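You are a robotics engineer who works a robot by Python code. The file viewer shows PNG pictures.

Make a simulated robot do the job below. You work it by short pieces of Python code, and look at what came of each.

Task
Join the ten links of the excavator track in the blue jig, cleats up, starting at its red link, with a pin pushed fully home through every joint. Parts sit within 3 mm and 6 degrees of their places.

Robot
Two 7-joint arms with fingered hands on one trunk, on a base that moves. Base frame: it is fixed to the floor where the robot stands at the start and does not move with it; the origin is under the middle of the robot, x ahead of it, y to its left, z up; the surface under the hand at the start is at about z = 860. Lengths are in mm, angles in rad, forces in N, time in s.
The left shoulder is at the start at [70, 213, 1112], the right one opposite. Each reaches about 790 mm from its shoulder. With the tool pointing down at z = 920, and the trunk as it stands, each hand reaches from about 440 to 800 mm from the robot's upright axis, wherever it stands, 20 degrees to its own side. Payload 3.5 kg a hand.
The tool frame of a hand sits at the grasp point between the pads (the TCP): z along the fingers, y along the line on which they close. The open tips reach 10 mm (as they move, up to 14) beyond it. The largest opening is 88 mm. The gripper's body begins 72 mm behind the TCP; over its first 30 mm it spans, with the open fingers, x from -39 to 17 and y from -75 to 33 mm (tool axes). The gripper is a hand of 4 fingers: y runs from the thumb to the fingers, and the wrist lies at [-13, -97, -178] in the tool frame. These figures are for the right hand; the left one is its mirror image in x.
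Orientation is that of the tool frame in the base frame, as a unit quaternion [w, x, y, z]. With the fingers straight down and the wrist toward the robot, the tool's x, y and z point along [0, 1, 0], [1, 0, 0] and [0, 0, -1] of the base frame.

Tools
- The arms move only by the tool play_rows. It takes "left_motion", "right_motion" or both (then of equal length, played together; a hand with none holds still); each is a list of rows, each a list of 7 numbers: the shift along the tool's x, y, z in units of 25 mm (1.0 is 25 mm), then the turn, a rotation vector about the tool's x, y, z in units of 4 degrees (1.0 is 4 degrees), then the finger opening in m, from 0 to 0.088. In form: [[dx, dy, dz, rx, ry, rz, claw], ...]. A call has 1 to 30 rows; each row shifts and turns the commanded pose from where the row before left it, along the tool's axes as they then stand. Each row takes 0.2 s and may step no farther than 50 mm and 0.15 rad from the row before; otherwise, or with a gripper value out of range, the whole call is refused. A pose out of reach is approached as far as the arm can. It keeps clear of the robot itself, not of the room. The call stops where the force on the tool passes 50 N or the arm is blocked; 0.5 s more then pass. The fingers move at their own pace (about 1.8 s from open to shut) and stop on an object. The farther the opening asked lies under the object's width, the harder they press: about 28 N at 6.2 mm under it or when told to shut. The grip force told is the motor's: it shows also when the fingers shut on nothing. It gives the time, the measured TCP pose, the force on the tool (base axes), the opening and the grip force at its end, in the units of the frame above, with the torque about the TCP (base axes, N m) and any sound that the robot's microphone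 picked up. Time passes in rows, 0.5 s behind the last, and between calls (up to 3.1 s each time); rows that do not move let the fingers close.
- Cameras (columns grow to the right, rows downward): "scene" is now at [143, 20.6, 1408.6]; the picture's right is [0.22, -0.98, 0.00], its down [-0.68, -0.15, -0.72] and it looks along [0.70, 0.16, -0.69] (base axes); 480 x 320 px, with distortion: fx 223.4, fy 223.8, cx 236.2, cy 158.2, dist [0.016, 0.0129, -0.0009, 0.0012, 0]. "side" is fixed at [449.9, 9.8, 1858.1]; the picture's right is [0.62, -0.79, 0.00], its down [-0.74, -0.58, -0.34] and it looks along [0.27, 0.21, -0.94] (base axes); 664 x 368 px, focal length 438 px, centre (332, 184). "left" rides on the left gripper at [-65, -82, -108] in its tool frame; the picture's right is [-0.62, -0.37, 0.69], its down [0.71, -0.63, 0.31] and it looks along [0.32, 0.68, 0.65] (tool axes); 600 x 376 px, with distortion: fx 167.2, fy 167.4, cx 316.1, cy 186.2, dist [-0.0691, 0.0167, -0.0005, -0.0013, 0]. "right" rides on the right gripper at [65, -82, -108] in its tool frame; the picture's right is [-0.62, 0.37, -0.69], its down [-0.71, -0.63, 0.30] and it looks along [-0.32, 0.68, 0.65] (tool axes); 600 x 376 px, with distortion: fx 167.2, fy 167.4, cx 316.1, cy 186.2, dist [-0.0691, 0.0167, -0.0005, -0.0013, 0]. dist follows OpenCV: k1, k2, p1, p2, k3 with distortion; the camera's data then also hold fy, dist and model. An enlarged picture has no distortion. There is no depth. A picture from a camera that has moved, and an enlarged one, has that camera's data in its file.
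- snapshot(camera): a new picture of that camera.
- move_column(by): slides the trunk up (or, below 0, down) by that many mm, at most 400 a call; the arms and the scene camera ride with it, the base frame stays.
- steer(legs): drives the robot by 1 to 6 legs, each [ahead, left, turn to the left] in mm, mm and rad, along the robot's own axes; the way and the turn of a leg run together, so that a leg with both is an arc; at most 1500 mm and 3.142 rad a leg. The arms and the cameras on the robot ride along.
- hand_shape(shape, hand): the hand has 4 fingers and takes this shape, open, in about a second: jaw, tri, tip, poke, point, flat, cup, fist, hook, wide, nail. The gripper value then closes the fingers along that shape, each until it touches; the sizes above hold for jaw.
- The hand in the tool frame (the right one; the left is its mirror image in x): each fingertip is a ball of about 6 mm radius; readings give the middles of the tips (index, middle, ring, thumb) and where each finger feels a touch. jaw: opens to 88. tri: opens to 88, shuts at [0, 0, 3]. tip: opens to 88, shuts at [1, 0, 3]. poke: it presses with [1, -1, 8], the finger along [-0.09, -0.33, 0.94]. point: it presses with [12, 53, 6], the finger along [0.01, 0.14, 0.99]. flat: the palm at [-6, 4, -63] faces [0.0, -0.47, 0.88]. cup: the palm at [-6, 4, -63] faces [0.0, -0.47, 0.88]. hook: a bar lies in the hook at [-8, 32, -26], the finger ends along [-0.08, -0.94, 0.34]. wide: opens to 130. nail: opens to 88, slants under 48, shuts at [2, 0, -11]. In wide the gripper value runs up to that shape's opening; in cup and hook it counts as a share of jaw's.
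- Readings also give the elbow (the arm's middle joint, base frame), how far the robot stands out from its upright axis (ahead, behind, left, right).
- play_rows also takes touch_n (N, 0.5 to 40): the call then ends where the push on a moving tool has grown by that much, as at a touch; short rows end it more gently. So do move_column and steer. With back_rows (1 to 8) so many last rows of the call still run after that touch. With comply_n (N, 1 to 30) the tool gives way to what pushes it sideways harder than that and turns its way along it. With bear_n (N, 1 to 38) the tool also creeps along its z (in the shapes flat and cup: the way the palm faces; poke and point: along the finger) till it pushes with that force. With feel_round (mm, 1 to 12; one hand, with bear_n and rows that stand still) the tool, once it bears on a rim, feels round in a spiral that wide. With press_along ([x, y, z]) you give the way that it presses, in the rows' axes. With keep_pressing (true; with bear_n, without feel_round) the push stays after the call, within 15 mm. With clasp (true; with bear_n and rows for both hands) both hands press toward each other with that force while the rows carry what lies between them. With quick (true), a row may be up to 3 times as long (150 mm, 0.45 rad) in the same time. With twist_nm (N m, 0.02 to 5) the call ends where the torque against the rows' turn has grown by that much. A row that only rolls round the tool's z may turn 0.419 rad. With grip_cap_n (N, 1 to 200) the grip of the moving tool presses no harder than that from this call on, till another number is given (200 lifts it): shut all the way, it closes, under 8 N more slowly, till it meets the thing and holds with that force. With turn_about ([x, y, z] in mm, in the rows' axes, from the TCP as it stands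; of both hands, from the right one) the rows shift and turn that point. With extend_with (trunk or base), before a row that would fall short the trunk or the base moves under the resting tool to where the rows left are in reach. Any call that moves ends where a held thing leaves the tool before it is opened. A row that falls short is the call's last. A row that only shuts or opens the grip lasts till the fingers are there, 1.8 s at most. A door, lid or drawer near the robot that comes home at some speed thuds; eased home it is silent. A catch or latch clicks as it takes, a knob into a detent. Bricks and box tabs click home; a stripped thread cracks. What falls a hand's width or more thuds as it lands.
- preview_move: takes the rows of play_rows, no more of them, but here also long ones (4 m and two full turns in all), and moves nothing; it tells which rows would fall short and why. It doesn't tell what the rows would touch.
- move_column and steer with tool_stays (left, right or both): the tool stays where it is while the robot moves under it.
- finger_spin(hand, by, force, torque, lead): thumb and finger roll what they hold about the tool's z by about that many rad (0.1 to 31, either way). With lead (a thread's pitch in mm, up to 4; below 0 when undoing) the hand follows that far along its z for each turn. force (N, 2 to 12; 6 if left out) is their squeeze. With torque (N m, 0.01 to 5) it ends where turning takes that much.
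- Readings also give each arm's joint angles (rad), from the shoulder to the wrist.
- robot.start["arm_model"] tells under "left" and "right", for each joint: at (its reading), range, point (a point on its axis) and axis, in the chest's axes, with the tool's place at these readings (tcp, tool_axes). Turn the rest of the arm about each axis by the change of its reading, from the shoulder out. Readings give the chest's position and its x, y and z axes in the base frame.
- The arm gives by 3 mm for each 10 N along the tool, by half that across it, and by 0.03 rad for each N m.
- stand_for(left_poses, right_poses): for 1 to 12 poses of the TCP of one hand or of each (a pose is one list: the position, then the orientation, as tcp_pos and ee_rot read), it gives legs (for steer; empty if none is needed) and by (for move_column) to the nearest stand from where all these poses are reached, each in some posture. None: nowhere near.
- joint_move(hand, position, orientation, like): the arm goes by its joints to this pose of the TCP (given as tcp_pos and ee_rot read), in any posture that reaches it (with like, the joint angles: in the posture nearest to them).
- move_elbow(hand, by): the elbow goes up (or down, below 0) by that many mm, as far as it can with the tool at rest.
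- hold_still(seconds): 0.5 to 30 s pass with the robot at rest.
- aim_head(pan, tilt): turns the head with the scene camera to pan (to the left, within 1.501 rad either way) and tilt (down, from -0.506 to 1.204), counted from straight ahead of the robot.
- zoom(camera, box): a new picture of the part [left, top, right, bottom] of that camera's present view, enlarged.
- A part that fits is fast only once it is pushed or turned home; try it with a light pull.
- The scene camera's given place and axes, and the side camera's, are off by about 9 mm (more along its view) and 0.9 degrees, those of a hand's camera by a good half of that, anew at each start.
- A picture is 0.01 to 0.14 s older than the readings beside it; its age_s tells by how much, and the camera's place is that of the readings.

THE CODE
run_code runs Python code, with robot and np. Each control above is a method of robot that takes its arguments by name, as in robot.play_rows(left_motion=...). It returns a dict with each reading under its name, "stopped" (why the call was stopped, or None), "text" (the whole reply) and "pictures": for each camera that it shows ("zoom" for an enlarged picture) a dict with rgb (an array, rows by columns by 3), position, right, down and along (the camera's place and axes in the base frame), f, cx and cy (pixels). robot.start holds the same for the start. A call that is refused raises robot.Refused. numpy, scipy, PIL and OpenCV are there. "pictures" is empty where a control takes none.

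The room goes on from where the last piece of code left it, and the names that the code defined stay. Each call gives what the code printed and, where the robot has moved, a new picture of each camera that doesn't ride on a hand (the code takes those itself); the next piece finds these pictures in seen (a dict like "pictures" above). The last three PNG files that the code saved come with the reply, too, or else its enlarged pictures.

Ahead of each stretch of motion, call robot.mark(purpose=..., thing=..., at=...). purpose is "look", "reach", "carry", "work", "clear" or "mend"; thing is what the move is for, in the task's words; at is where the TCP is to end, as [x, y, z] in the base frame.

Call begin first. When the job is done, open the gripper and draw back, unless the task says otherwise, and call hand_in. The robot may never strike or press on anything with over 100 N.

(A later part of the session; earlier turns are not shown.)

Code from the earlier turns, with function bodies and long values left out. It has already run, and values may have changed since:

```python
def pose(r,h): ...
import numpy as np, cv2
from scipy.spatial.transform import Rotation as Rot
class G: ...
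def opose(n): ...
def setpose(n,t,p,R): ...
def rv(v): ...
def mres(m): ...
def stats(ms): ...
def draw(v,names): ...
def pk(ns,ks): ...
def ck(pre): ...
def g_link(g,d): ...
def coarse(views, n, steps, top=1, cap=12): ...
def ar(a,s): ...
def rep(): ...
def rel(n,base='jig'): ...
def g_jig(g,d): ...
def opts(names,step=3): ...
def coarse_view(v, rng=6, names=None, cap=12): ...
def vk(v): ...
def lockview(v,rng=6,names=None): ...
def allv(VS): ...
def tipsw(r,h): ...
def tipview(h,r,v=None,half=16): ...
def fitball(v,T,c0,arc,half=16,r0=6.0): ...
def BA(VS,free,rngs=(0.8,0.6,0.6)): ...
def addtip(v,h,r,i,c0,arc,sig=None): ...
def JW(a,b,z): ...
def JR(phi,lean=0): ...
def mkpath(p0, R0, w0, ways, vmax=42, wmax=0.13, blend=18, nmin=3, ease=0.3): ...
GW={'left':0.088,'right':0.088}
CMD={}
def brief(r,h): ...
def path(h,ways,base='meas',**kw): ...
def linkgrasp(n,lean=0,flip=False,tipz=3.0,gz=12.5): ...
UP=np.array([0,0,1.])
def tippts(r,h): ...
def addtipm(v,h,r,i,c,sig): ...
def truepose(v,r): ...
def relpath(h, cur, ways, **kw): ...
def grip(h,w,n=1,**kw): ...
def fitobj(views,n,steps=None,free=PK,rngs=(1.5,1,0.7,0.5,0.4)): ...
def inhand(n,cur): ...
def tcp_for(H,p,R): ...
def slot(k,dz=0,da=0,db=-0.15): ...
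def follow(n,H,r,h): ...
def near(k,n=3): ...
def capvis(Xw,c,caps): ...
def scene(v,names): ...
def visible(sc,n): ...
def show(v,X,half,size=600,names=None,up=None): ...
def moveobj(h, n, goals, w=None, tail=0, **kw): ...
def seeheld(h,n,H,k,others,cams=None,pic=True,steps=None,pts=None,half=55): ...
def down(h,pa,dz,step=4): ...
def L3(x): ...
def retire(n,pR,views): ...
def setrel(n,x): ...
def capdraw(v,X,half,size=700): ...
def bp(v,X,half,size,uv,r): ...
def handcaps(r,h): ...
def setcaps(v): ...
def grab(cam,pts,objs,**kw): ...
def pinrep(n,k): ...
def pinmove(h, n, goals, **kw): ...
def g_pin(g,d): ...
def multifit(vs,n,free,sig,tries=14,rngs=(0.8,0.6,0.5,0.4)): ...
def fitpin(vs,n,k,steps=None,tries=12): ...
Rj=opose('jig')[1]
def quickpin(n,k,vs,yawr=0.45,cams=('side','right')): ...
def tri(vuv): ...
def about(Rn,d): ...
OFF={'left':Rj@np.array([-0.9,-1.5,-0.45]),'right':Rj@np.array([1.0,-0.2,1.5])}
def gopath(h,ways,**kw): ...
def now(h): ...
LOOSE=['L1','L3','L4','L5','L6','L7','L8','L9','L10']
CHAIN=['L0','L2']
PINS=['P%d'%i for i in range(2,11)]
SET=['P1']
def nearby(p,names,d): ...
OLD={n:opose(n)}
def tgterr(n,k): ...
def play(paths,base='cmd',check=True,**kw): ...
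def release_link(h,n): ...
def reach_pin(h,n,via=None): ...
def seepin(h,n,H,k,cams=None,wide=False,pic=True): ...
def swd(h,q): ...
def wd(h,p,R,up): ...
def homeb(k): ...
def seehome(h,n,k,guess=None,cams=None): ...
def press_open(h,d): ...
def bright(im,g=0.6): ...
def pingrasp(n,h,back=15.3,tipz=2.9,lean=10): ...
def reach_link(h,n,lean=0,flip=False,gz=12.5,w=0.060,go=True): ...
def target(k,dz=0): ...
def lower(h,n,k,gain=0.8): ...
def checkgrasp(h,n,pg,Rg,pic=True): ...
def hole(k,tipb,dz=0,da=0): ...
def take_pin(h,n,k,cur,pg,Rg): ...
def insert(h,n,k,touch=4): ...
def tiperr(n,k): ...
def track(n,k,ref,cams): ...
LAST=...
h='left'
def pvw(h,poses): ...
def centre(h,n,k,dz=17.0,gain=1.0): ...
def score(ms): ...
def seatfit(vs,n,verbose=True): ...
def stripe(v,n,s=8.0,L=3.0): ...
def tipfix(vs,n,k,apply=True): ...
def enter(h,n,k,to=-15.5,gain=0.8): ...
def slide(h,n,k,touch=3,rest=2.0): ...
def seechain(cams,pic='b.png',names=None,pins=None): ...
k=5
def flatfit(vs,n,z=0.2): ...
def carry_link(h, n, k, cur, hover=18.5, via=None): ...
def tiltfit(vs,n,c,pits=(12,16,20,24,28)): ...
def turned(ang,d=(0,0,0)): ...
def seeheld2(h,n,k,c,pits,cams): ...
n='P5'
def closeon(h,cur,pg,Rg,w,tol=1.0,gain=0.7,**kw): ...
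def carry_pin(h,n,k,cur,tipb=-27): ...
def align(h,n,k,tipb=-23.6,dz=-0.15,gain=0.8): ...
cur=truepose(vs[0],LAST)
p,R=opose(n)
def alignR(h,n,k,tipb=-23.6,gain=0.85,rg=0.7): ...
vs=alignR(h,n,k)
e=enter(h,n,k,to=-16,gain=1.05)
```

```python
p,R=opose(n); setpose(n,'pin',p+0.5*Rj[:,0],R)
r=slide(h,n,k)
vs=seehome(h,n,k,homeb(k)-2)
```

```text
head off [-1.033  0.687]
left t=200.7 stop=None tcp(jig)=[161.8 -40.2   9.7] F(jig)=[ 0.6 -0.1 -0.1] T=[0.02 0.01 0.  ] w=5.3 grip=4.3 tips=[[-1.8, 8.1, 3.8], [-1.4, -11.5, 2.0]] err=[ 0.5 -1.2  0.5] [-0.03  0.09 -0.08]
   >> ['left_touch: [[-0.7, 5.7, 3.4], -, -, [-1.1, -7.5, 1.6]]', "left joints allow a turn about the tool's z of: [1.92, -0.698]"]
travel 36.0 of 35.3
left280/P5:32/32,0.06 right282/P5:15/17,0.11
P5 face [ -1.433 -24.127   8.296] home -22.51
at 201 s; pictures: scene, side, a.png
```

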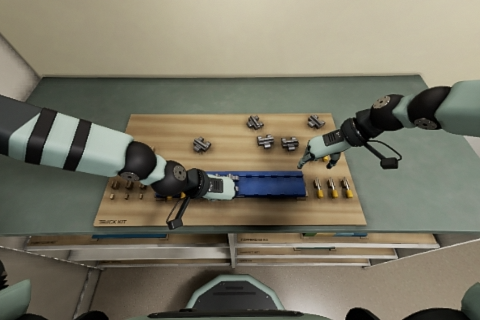

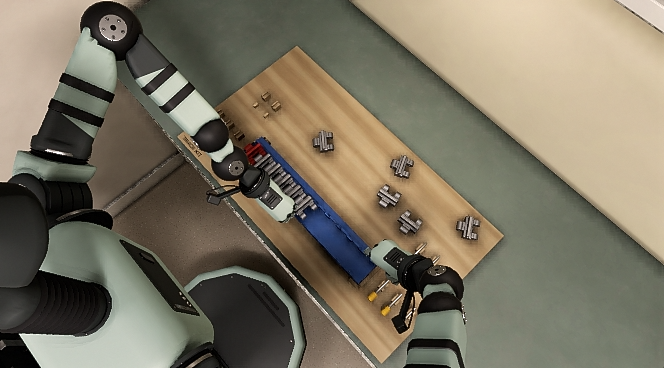

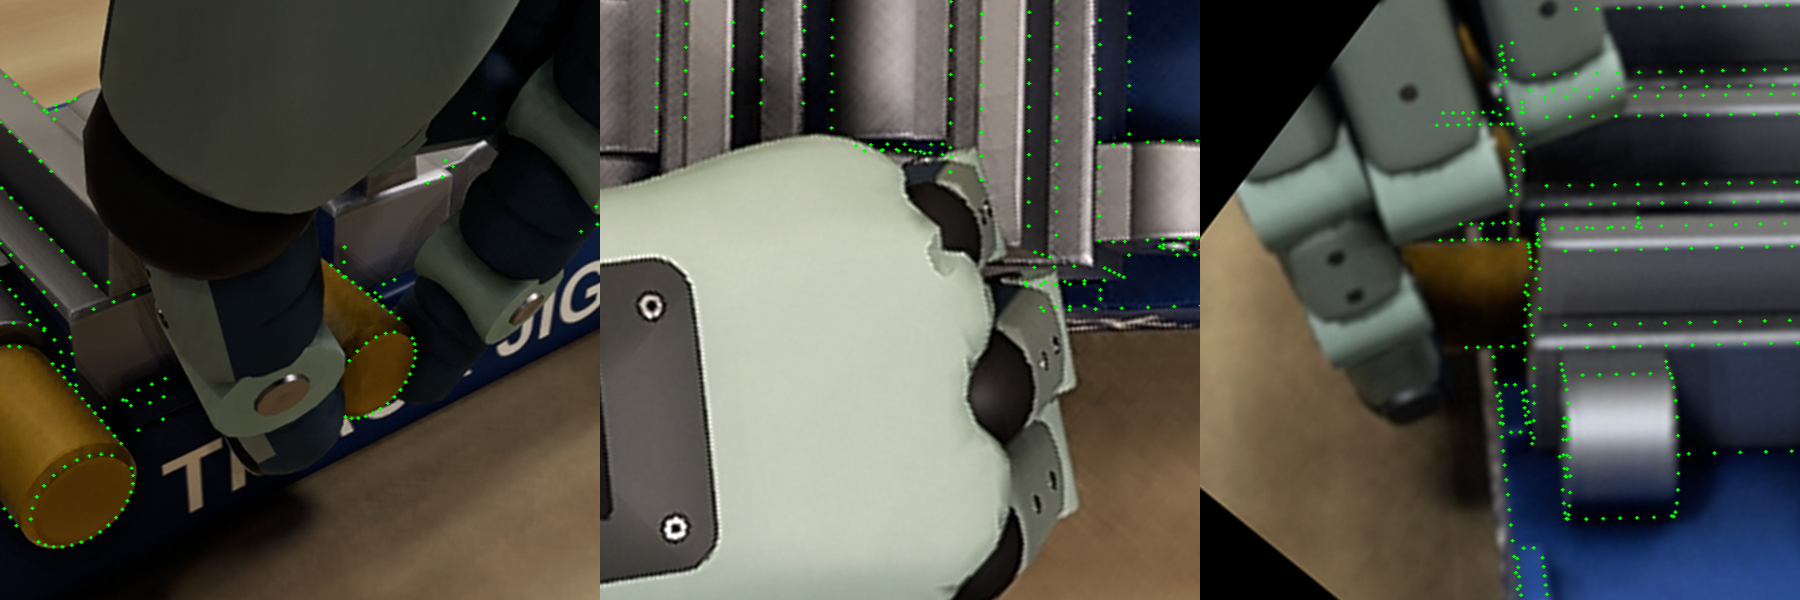

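```python
robot.mark(purpose='work',thing='pin',at=L3(now(h)[0]+1.6*Rj[:,1]))
r=press_open(h,3.5)
vs=seehome(h,n,k)
SET.append(n)
print(CMD['right'][0],pose(LAST,'right')[0],OFF['right'],GW['right'])
for n2,kk in (('L4',6),('L7',6),('L8',6),('L7',7),('L8',8),('L9',9),('L10',10)):
  for lean in (0,-15):
    pg,Rg=linkgrasp(n2,lean=lean,tipz=3.2); H=inhand(n2,(pg,Rg)); ps,Rs=tcp_for(H,*slot(kk))
    print(n2,kk,lean, pvw('right',[(pg+50*UP,Rg),(pg,Rg),(pg+55*UP,Rg),(ps+40*UP,Rs),(ps,Rs)]).split('\n')[0][:230])
```

```text
left t=201.4 stop=None tcp(jig)=[161.1 -36.3   8.8] F(jig)=[ 0.5 -1.   0.4] T=[-0.03  0.02 -0.03] w=5.3 grip=4.9 tips=[[-1.8, 8.1, 3.8], [-1.0, -11.1, 3.3]] err=[-0.2 -0.8 -0.4] [ 0.1  -0.   -0.21]
   >> ['left_touch: [[-0.7, 4.9, 2.9], -, -, [-1.4, -7.1, 2.4]]', "left joints allow a turn about the tool's z of: [1.92, -0.698]"]
left t=203.5 stop=None tcp(jig)=[161.3 -39.5  10.5] F(jig)=[ 1.1 -0.1  0.2] T=[ 0.01  0.03 -0.01] w=20.0 grip=0.1 tips=[[-0.8, 15.0, 2.8], [-0.3, -16.7, 2.8]] err=[-0.  -0.9  0.3] [ 0.08  0.11 -0.2 ]
   >> ["left joints allow a turn about the tool's z of: [1.92, -0.698]"]
left283/P5:38/38,0.08 right285/P5:12/13,0.21
P5 face [ -1.628 -21.65    7.985] home -22.51
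[627.592  31.872 959.852] [626.   31.4 961.2] [-0.36  -0.954  1.5  ] 0.062
L4 6 0 every row is in reach
L4 6 -15 right hand would fall short: row 4, 5 (row 4: the arm would meet the other arm; short by 163.0 mm and 0.75 rad; another posture of the arm reaches the last pose; with extend_with the robot looks for a place from which the rows are
L7 6 0 every row is in reach
L7 6 -15 right hand would fall short: row 4, 5 (row 4: the arm would meet the other arm; short by 54.0 mm and 0.087 rad; another posture of the arm reaches the last pose; with extend_with the robot looks for a place from which the rows are
L8 6 0 every row is in reach
L8 6 -15 right hand would fall short: row 4, 5 (row 4: the arm would meet the other arm; short by 6.0 mm and 0.052 rad; another posture of the arm reaches the last pose; with extend_with the robot looks for a place from which the rows are 
L7 7 0 every row is in reach
L7 7 -15 every row is in reach
L8 8 0 every row is in reach
L8 8 -15 every row is in reach
L9 9 0 every row is in reach
L9 9 -15 every row is in reach
L10 10 0 every row is in reach
L10 10 -15 every row is in reach
at 204 s; pictures: scene, side, a.png
```

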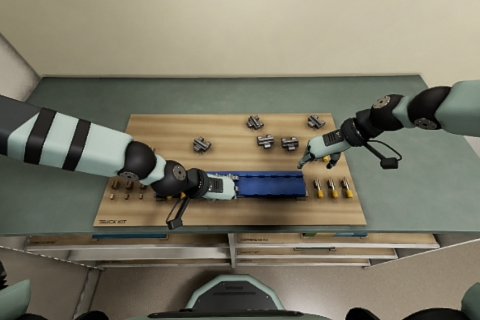

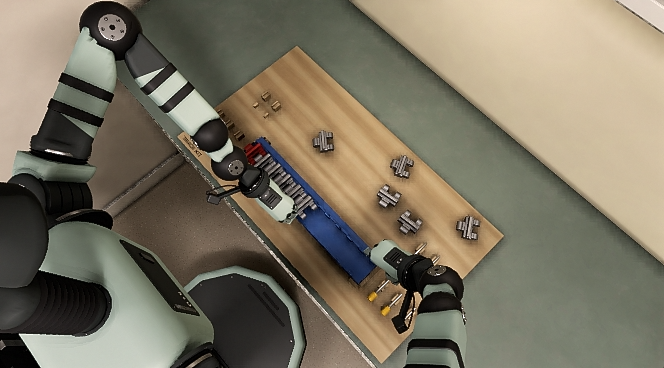

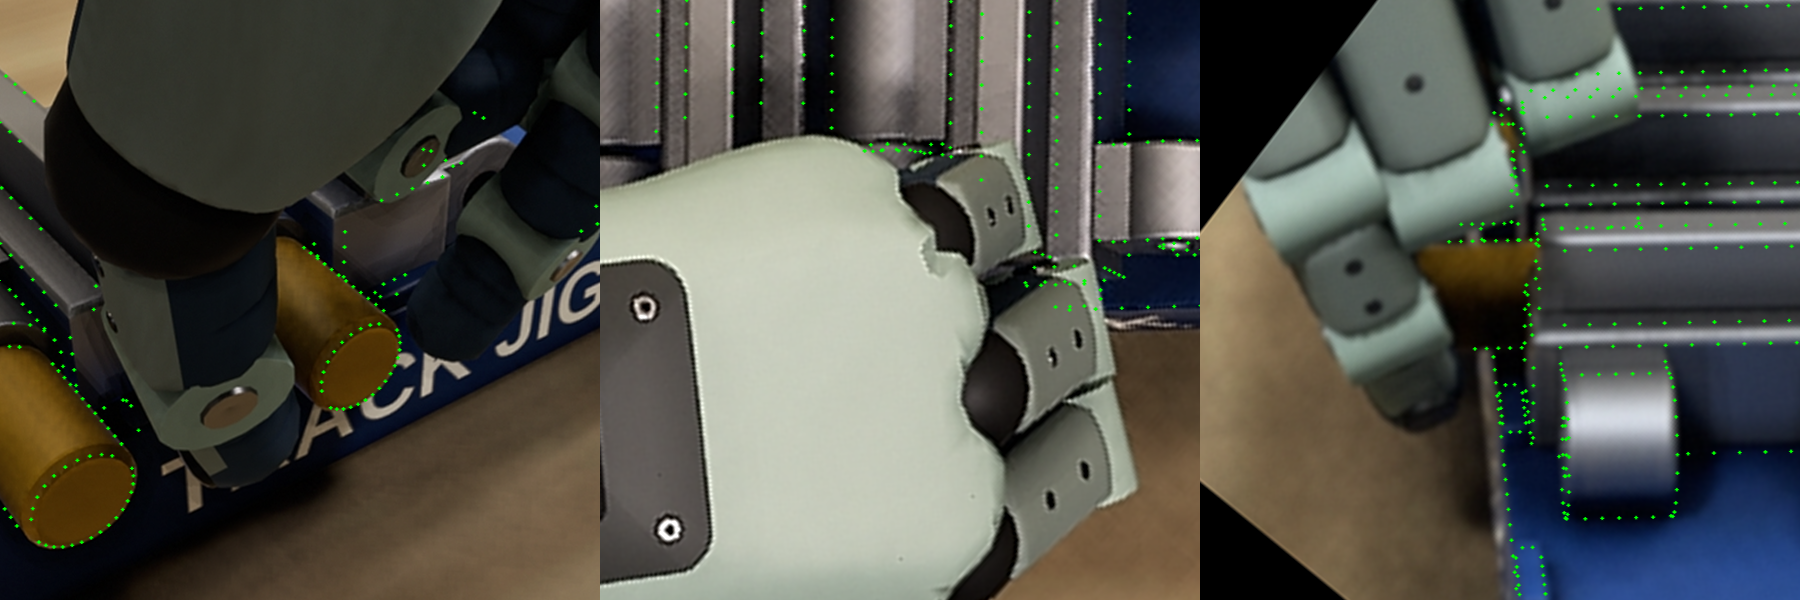

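```python
p,R=now('left'); pb=p-3*Rj[:,1]; w0=GW['left']; park=JW(-10,20,70)
paL=gopath('left',[(pb+10*UP,R,w0),(pb+28*UP,R,w0),(JW(150,-40,60),R,0.062),(park,JR(-90,0),0.062)],vmax=38,wmax=0.145,blend=14,ease=0.25)
h='right'; n='L4'; k=6
pg,Rg=linkgrasp(n,lean=0,tipz=3.2); p,R=now(h)
paR=gopath(h,[(np.r_[pg[:2],JW(0,0,42)[2]],Rg,0.060),(pg+8*UP,Rg,0.060),(pg,Rg,0.060)],vmax=36,wmax=0.145,blend=20,ease=0.28)
paR=[(CMD[h][0],CMD[h][1],GW[h])]*2+paR
print(len(paL),len(paR),[int(np.linalg.norm(paL[min(i,len(paL)-1)][0]-paR[i][0])) for i in range(len(paR))])
robot.mark(purpose='reach',thing='link',at=L3(pg))
r=play({'left':paL,'right':paR},grip_cap_n=200)
v,cur,d=checkgrasp(h,n,pg,Rg)
print('OFF now',Rj.T@(cur[0]-CMD[h][0]),'assumed',Rj.T@OFF[h], 'left',Rj.T@OFF['left'])
vs=seechain(['side','scene','left'])
```

```text
8 18 [251, 251, 273, 295, 311, 321, 317, 296, 268, 241, 216, 195, 177, 164, 164, 169, 174, 175]
left t=208.3 stop=None tcp(jig)=[-10.1  20.3  69.4] F(jig)=[0.2 0.1 0. ] T=[-0.02  0.03 -0.04] w=63.3 grip=0.0 tips=[[-0.1, 36.6, 2.9], [-0.1, -38.2, 3.1]] err=[ 0.1 -0.3  1.2] [-0.11 -0.01 -0.06]
right t=208.3 stop=None tcp(jig)=[ 83.8 147.4  -6.1] F(jig)=[-0.5  0.8 -0.1] T=[0.   0.04 0.04] w=60.5 grip=0.1 tips=[[0.6, 36.1, 4.3], [0.3, -36.5, 1.4]] err=[ 0.4 -1.4  1.3] [-0.17  0.28  0.28]
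   >> ["left joints allow a turn about the tool's z of: [1.92, -5.411]", "right joints allow a turn about the tool's z of: [1.047, -0.873]"]
right286/L4:183/192,0.10
tcp-goal (part axes) [-0.81  -0.746 -0.68 ] by reading [-1.314 -0.229 -0.221] turn [0.113 0.32  0.26 ] view [-0.154  0.808  0.112 -0.142 -0.171  0.376]
OFF now [ 1.088 -1.298  0.82 ] assumed [ 1.  -0.2  1.5] left [ 0.248 -0.581  1.785]
L5 best 339.8 [-0.84   0.71   0.363 -0.082 -0.001  0.087]
L6 best 397.0 [-1.06  -0.24   0.356 -1.242  0.198  0.059]
P4 [ -0.636 -22.041   7.435] gap 0.31 side287/P4:61/66,0.14 scene288/P4:59/64,0.09 left289/P4:39/42,0.11
P5 [ -1.027 -21.468   7.462] gap 0.15 side287/P5:60/64,0.13 scene288/P5:59/64,0.09 left289/P5:34/38,0.17
at 208 s; pictures: scene, side, a.png, b.png
```

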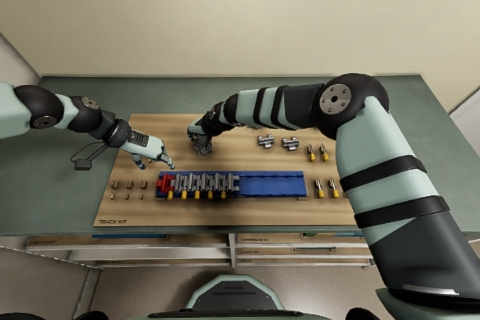

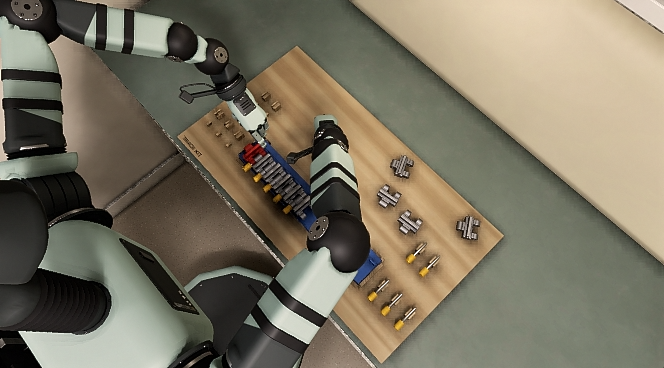

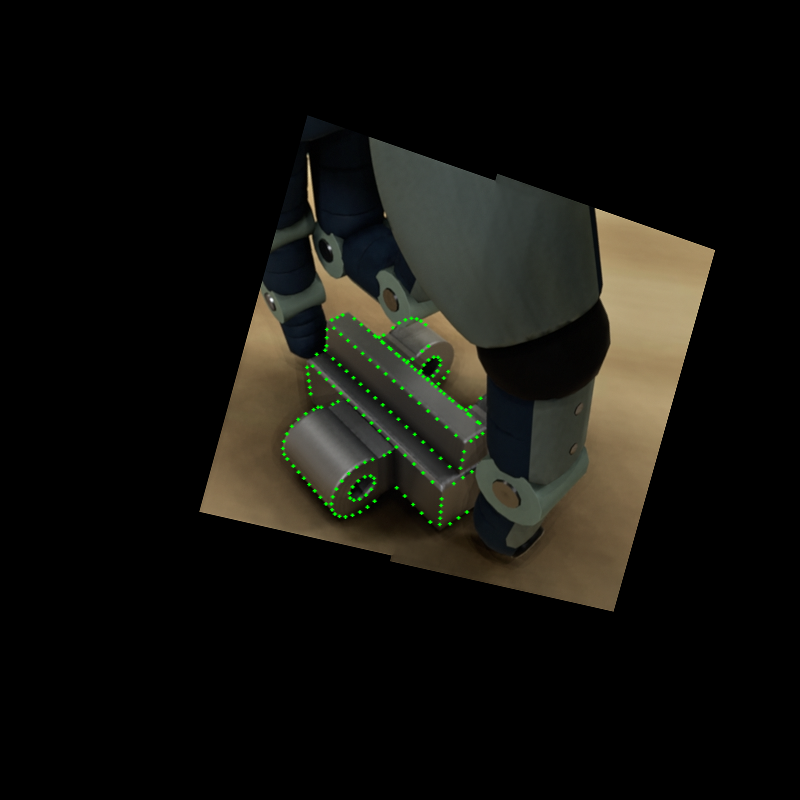

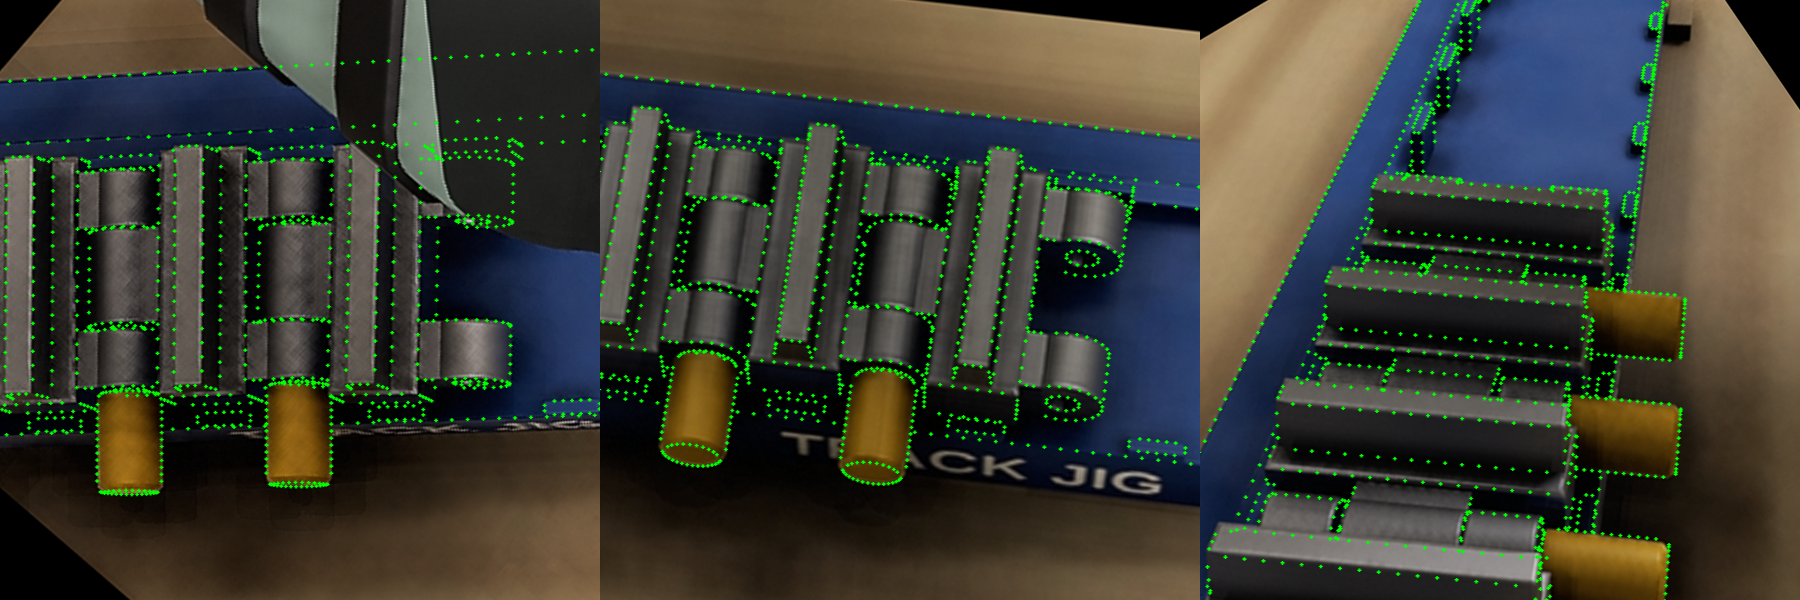

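```python
r,cur=closeon(h,cur,pg,Rg,0.042,tol=1.2)
assert r[h+'_finger_force']>4
OLD[n]=opose(n); LOOSE.remove(n)
pa,H=carry_link(h,n,k,cur,hover=19.5)
r=play({h:pa})
vs=seeheld(h,n,H,k,CHAIN[-3:]+SET[-2:],cams=[h,'side','scene','left']); tgterr(n,k)
```

```text
right t=209.8 stop=None tcp(jig)=[ 83.7 147.4  -6. ] F(jig)=[-0.6 -0.3 -0.3] T=[ 0.03 -0.    0.  ] w=39.9 grip=6.9 tips=[[0.6, 28.3, 4.4], [0.1, -27.6, 3.1]] err=[ 0.3 -1.4  1.4] [-0.14  0.39  0.28]
   >> ['right_touch: [[-0.4, 24.7, 3.7], -, -, [1.0, -24.3, 2.4]]', "right joints allow a turn about the tool's z of: [1.047, -0.873]"]
link y in hand 0.7, tips middle 0.3
12
right t=212.7 stop=None tcp(jig)=[214.3  -2.2  35.6] F(jig)=[-0.4 -1.5 -1.1] T=[-0.01  0.02  0.01] w=43.9 grip=8.9 tips=[[-0.5, 27.9, 3.3], [0.1, -29.5, 1.7]] err=[ 0.2 -2.4  1.5] [-0.3  -0.01  0.17]
   >> ['right_touch: [[-0.3, 24.8, 2.8], -, -, [-0.5, -25.0, 2.1]]', "right joints allow a turn about the tool's z of: [1.222, -3.316]"]
right290/L4:153/155,0.12 side291/L4:5/54,0.26 left293/L4:150/167,0.24
L4 in jig [216.127  -1.604  19.837  -0.045   1.448   0.233]
off target [ 0.427 -1.099 19.537] turn (a,b,z) [ 0.234  1.447 -0.048]
at 213 s; pictures: scene, side, a.png
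```

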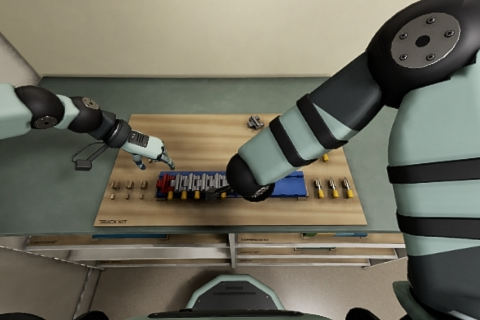

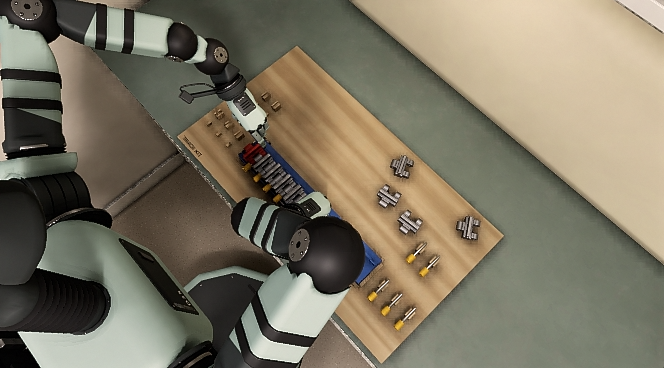

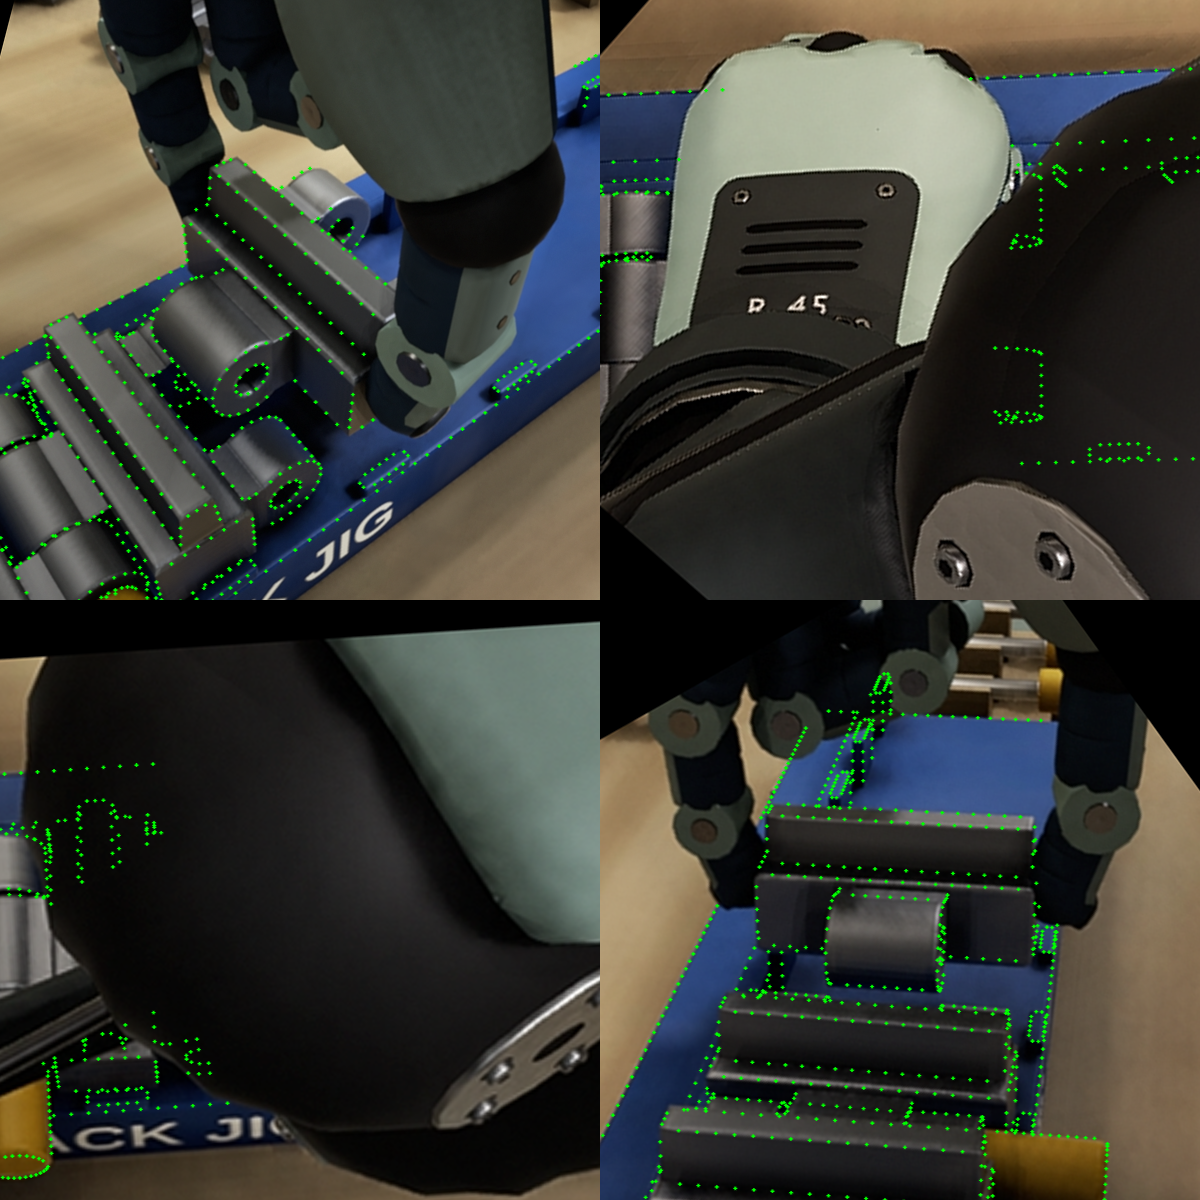

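```python
CAMS=['right','left']
def centre(h,n,k,dz=16.6,gain=0.8):
    p,R=opose(n); g=target(k); e=Rj.T@(p-g[0]); rvv=Rot.from_matrix(g[1]@R.T).as_rotvec()
    pa,H=moveobj(h,n,[(p+Rj@(-e*[gain,gain,0])-(e[2]-dz)*UP,rv(rvv*0.7)@R)],vmax=50,wmax=1,nmin=2,ease=0)
    r=play({h:pa},check=False); return r,H
WIDE=[ar(2,1),ar(2,1),ar(3,1),ar(0.03,0.03),ar(0.16,0.04),[0]]
r,H=centre(h,n,k)
vs=seeheld(h,n,H,k,CHAIN[-3:]+SET[-2:],cams=CAMS); tgterr(n,k)
```

```text
right t=213.4 stop=None tcp(jig)=[214.6  -0.6  31.9] F(jig)=[-0.6  0.1 -0.7] T=[0.   0.03 0.  ] w=43.9 grip=8.5 tips=[[-0.5, 27.9, 3.3], [0.1, -29.5, 1.7]] err=[ 1.  -1.6  0.8] [-0.17  0.43  0.13]
   >> ['right_touch: [[-0.5, 25.3, 2.3], -, -, [-0.1, -24.7, 1.6]]', "right joints allow a turn about the tool's z of: [1.222, -3.316]"]
right294/L4:156/164,0.11 left295/L4:143/164,0.22
L4 in jig [215.112  -0.197  16.52    0.078   1.114   0.16 ]
off target [-0.588  0.309 16.22 ] turn (a,b,z) [0.159 1.114 0.076]
at 213 s; pictures: scene, side, a.png
```

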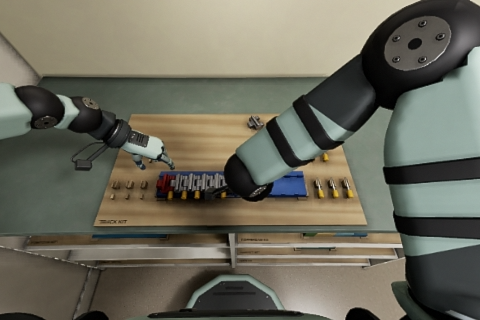

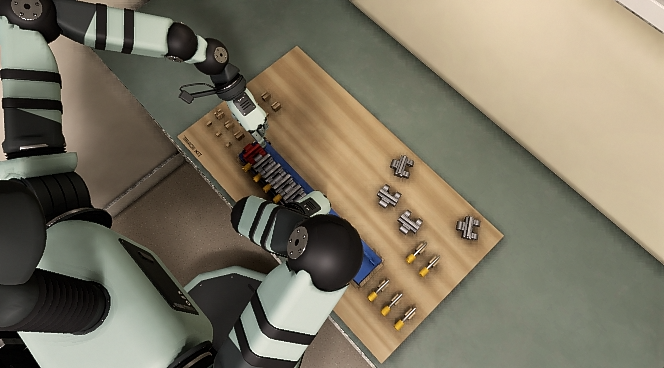

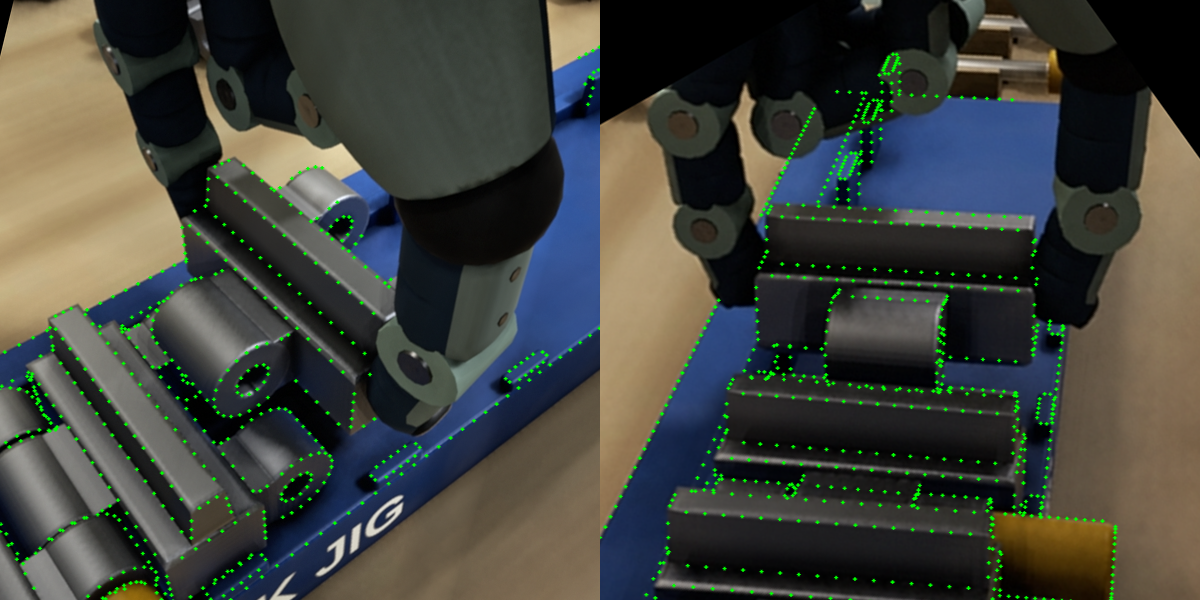

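```python
def lower2(h,n,k,cams,gain=0.9):
    p,R=opose(n); g=target(k); e=Rj.T@(p-g[0]); pc,Rc=CMD[h]; w=GW[h]; H=inhand(n,pose(LAST,h)); c=Rj@(-e*[gain,gain,0])
    d=e[2]-10.6
    r=play({h:[(pc+c-UP*max(0.5,e[2]-15.6),Rc,w),(pc+c-UP*d,Rc,w)]},check=False)
    vs=seeheld(h,n,H,k,CHAIN[-3:]+SET[-2:],cams=cams,steps=WIDE); tgterr(n,k); x=rel(n)
    if abs(x[4])>4.5 or x[2]>12.6: print('NOT IN'); return False,vs
    p,R=opose(n); e=Rj.T@(p-g[0]); pc,Rc=CMD[h]; H=inhand(n,pose(LAST,h)); c=Rj@(-e*[0.6,0.6,0]); Rn=rv([0,0,np.radians(-0.6*x[3])])@Rc; D=e[2]+1.1
    r=play({h:[(pc+c-UP*D*f,Rn,w) for f in (0.3,0.68,1)]},check=False,touch_n=4.5)
    vs=seeheld(h,n,H,k,CHAIN[-3:]+SET[-2:],cams=cams,steps=WIDE); tgterr(n,k); x=rel(n)
    return abs(x[4])<4 and x[2]<2,vs
ok,vs=lower2(h,n,k,CAMS); print(ok)
```

```text
right t=214.1 stop=None tcp(jig)=[214.5  -1.8  26.5] F(jig)=[-0.4 -0.1 -1.5] T=[-0.02  0.01  0.01] w=43.9 grip=8.8 tips=[[-0.5, 27.9, 3.3], [0.1, -29.5, 1.7]] err=[ 0.4 -2.6  1. ] [-0.33  0.42  0.13]
   >> ['right_touch: [[-0.7, 24.6, 3.2], -, -, [-0.2, -25.4, 1.6]]', "right joints allow a turn about the tool's z of: [1.222, -3.316]"]
right296/L4:156/166,0.17 left297/L4:137/144,0.25
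L4 in jig [215.661  -1.445  11.775   0.022   0.07    0.121]
off target [-0.039 -0.939 11.475] turn (a,b,z) [0.121 0.07  0.022]
right t=215.6 stop=stopped in row 3 (right hand): the force on the tool changed by as much as was asked; the commanded pose now lies on the row's line, as far along as the tool got tcp(jig)=[214.4   1.   18.1] F(jig)=[0.4 0.5 0.1] T=[ 0.04 -0.04 -0.02] w=44.5 grip=7.7 tips=[[1.4, 27.7, 4.0], [-0.7, -29.2, 3.6]] err=[ 0.3 -0.3  5.2] [-0.17  0.43  0.15]
   >> ['right_touch: [[0.9, 24.4, 3.9], -, -, [-0.3, -24.3, 3.2]]', "right joints allow a turn about the tool's z of: [1.222, -3.316]", "stopped in row 3 (right hand): the force on the tool changed by as much as was asked; the commanded pose now lies on the row's line, as far along as the tool got"]
right298/L4:121/131,0.13 left299/L4:110/118,0.20
L4 in jig [216.39    0.242   0.675   1.34   -1.377   0.224]
off target [0.69  0.748 0.375] turn (a,b,z) [ 0.24  -1.374  1.343]
True
at 216 s; pictures: scene, side, a.png
```

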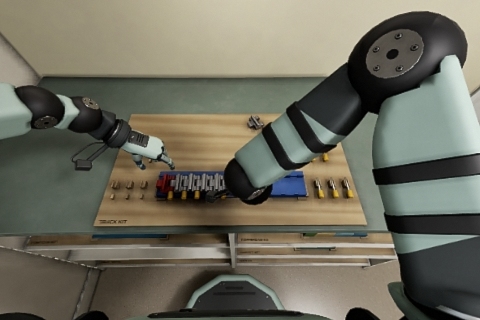

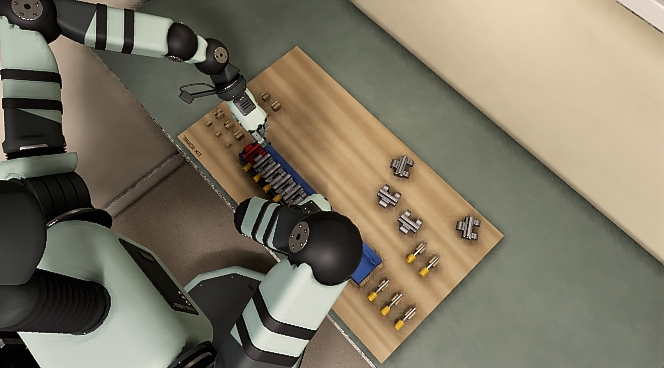

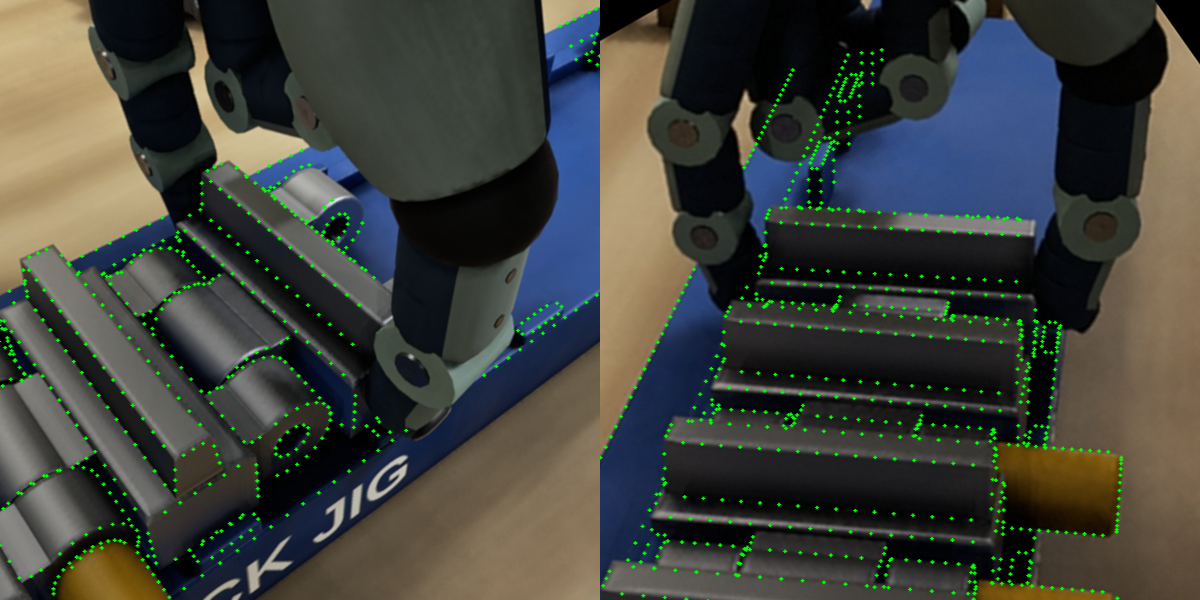

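```python
def release_link(h,n,snug=True):
    k=len(CHAIN); x=rel(n); da=max(rel(CHAIN[-1])[0]+36,36*k-0.7)-x[0]; da=min(da,36*k+0.7-x[0]); pc,Rc=CMD[h]; pa=[]
    if snug and abs(da)>0.6: pc=pc+Rj[:,0]*da*0.85; pa=[(pc,Rc,GW[h])]; print('snug %.1f'%da)
    if pa: r=play({h:pa},check=False)
    robot.mark(purpose='clear',thing='link',at=L3(now(h)[0]))
    r=grip(h,0.056); CHAIN.append(n); return r
r=release_link(h,n)
n='P6'
def pingrasp(n,h,back=15.0,tipz=4.0,lean=10):
    p,R=opose(n); Rg=JR(-90,lean) if h=='left' else JR(90,-lean); return p-back*R[:,1]-Rg@[0,-0.6,tipz],Rg
pg,Rg=reach_pin(h,n)
v,cur,d=checkgrasp(h,n,pg,Rg)
vs=seechain(['side','scene','left'])
```

```text
snug -1.1
right t=216.3 stop=None tcp(jig)=[213.9   0.4  17.5] F(jig)=[-0.   0.3 -1.4] T=[-0.    0.01 -0.02] w=43.7 grip=8.6 tips=[[-0.5, 27.3, 2.8], [-0.7, -29.2, 3.6]] err=[ 0.7 -0.9  0.6] [-0.33  0.42  0.15]
   >> ['right_touch: [[-0.1, 25.2, 3.0], -, -, [0.1, -24.9, 2.9]]', "right joints allow a turn about the tool's z of: [1.222, -3.316]"]
right t=217.8 stop=None tcp(jig)=[213.5   0.7  17.1] F(jig)=[ 0.3 -0.   1.3] T=[ 0.01 -0.02 -0.02] w=58.8 grip=0.1 tips=[[-1.0, 33.5, 3.2], [0.0, -35.1, 3.5]] err=[ 0.4 -0.7  0.2] [-0.17  0.43  0.15]
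   >> ["right joints allow a turn about the tool's z of: [1.222, -3.316]"]
17
right t=222.3 stop=None tcp(jig)=[428.7 -29.5  -4. ] F(jig)=[ 0.4 -0.  -0.3] T=[-0.    0.03 -0.01] w=23.2 grip=0.0 tips=[[0.3, 17.8, 3.2], [-0.4, -18.9, 2.5]] err=[ 0.3  0.4 -1.8] [-0.24  0.32  0.16]
   >> ["right joints allow a turn about the tool's z of: [1.571, -1.571]"]
right300/P6:42/42,0.08 right300/P7:97/106,0.10 right300/P8:103/107,0.06 right300/P9:77/97,0.11 right300/jig:162/308,0.30 right300/L6:79/100,0.18 right300/L4:190/219,0.28
tcp-goal (part axes) [-1.409  2.736 -3.514] by reading [-0.723  1.136 -2.94 ] turn [-0.232  0.29   0.081] view [ 0.614  0.663  1.537 -1.475 -0.089  0.467]
L6 best 381.9 [-1.172 -0.101  0.357 -0.986  0.189 -0.138]
L4 best 431.4 [-1.01   0.181  0.322 -0.247  0.16  -0.129]
P4 [ -0.654 -21.821   7.576] gap 0.09 side301/P4:62/66,0.13 scene302/P4:63/64,0.07 left303/P4:38/41,0.12
P5 [ -1.134 -21.313   7.481] gap -0.00 side301/P5:59/64,0.11 scene302/P5:63/64,0.08 left303/P5:36/38,0.11
at 222 s; pictures: scene, side, a.png, b.png
```

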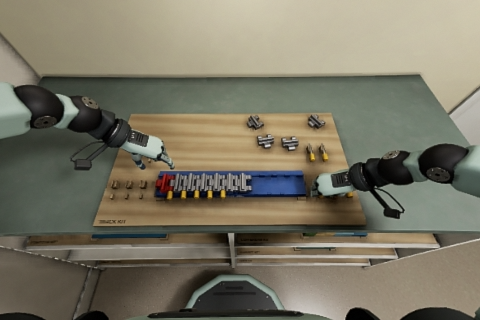

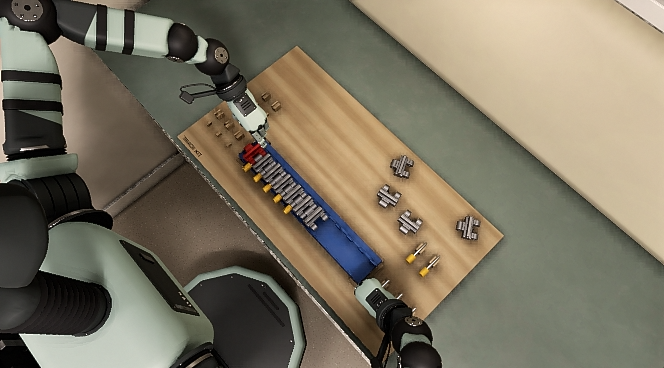

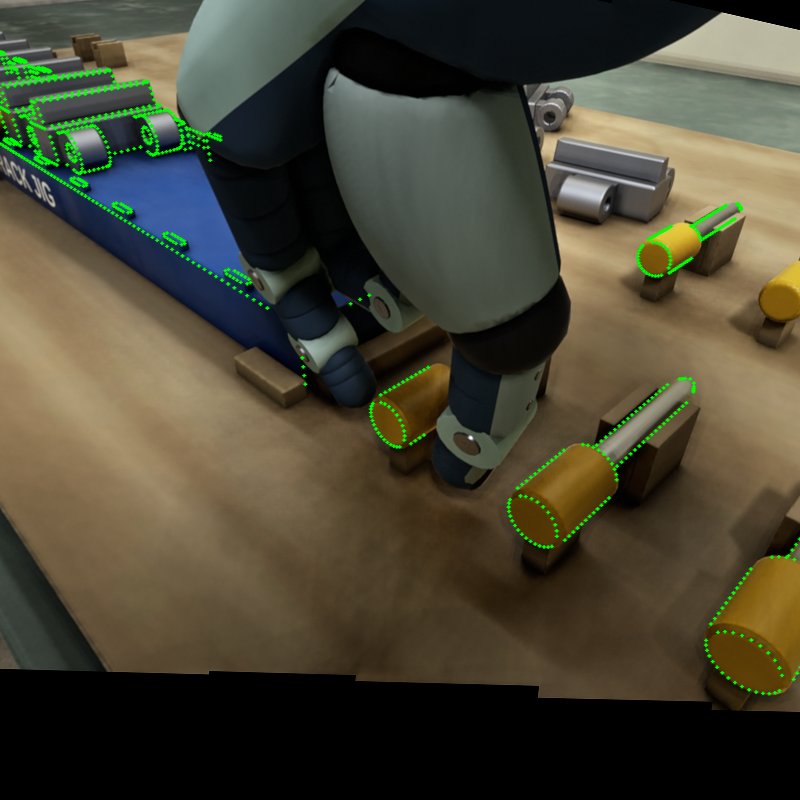

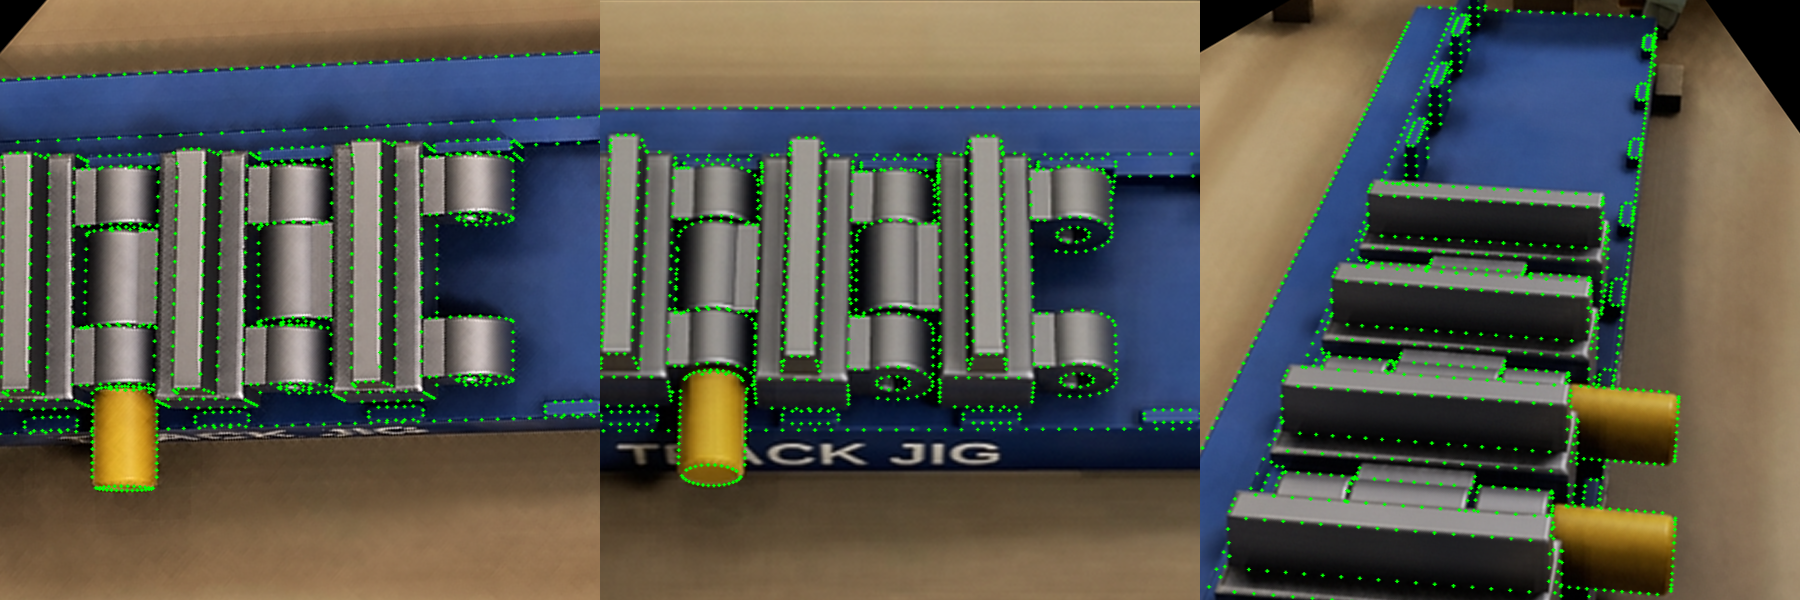

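```python
OFF[h]=OFF[h]+0.75*(cur[0]-CMD[h][0]-OFF[h])
def take_pin(h,n,k,cur,pg,Rg,gain=0.75):
    r,cur=closeon(h,cur,pg,Rg,0.003,tol=0.8,gain=gain,grip_cap_n=5)
    assert r[h+'_finger_force']>2.5
    OLD[n]=opose(n); PINS.remove(n)
    pa,HP=carry_pin(h,n,k,cur)
    r=play({h:pa})
    return seepin(h,n,HP,k,cams=[h,'side','right' if h=='left' else 'left'])
vs=take_pin(h,n,k,cur,pg,Rg,gain=0.9)
e=tipfix(vs,n,k)
cur=truepose(vs[0],LAST); p,R=opose(n); print('15 behind in hand',cur[1].T@(p-15*R[:,1]-cur[0]),'axis',cur[1].T@R[:,1])
```

```text
right t=224.0 stop=None tcp(jig)=[430.1 -31.9  -1. ] F(jig)=[ 0.3 -0.   0. ] T=[ 0.   -0.02 -0.01] w=6.9 grip=5.1 tips=[[1.0, 9.7, 4.6], [0.2, -11.7, 2.5]] err=[ 0.5  0.4 -1.9] [-0.24  0.32  0.16]
   >> ['right_touch: [[-0.1, 6.3, 4.4], -, -, [0.3, -7.3, 3.8]]', "right joints allow a turn about the tool's z of: [1.396, -1.571]"]
13 tip path: [430  28  -2] [430  27  12] [426  12  20] [419 -19  22] [397 -34  22] [363 -34  21] [329 -34  20] [296 -34  19] [262 -34  18] [230 -34  17] [207 -34  16] [198 -30  11] [197 -27   8]
right t=227.7 stop=None tcp(jig)=[196.4 -87.8  13.3] F(jig)=[-0.1  0.6 -0.4] T=[-0.02 -0.02  0.02] w=6.7 grip=5.0 tips=[[1.0, 9.7, 4.6], [-0.5, -11.0, 2.7]] err=[-0.1 -0.7 -0.2] [-0.12  0.36 -0.13]
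   >> ['right_touch: [[1.4, 6.1, 4.2], -, -, [0.2, -7.3, 4.6]]', "right joints allow a turn about the tool's z of: [0.524, -1.92]"]
[np.float64(131.0), np.float64(130.1), np.float64(130.2)] right304/P6:30/32,0.12 side305/P6:35/38,0.08 left306/P6:91/92,0.07
P6 tip da=-1.57 b=-28.35 z=7.90 | rear da=-0.60 b=-91.44 z=7.35 | face b=-70.94 yaw=0.9 up=0.5
hole da [-1.124  0.     8.2  ]
stripe side -0.35 (w 2.0, 250) other 0.93 (w 1.1, 188)
tip off hole [ -0.4   -28.347  -0.32 ]
15 behind in hand [ 0.273 -2.371  4.237] axis [-0.979  0.019  0.205]
at 228 s; pictures: scene, side, a.png, b.png
```

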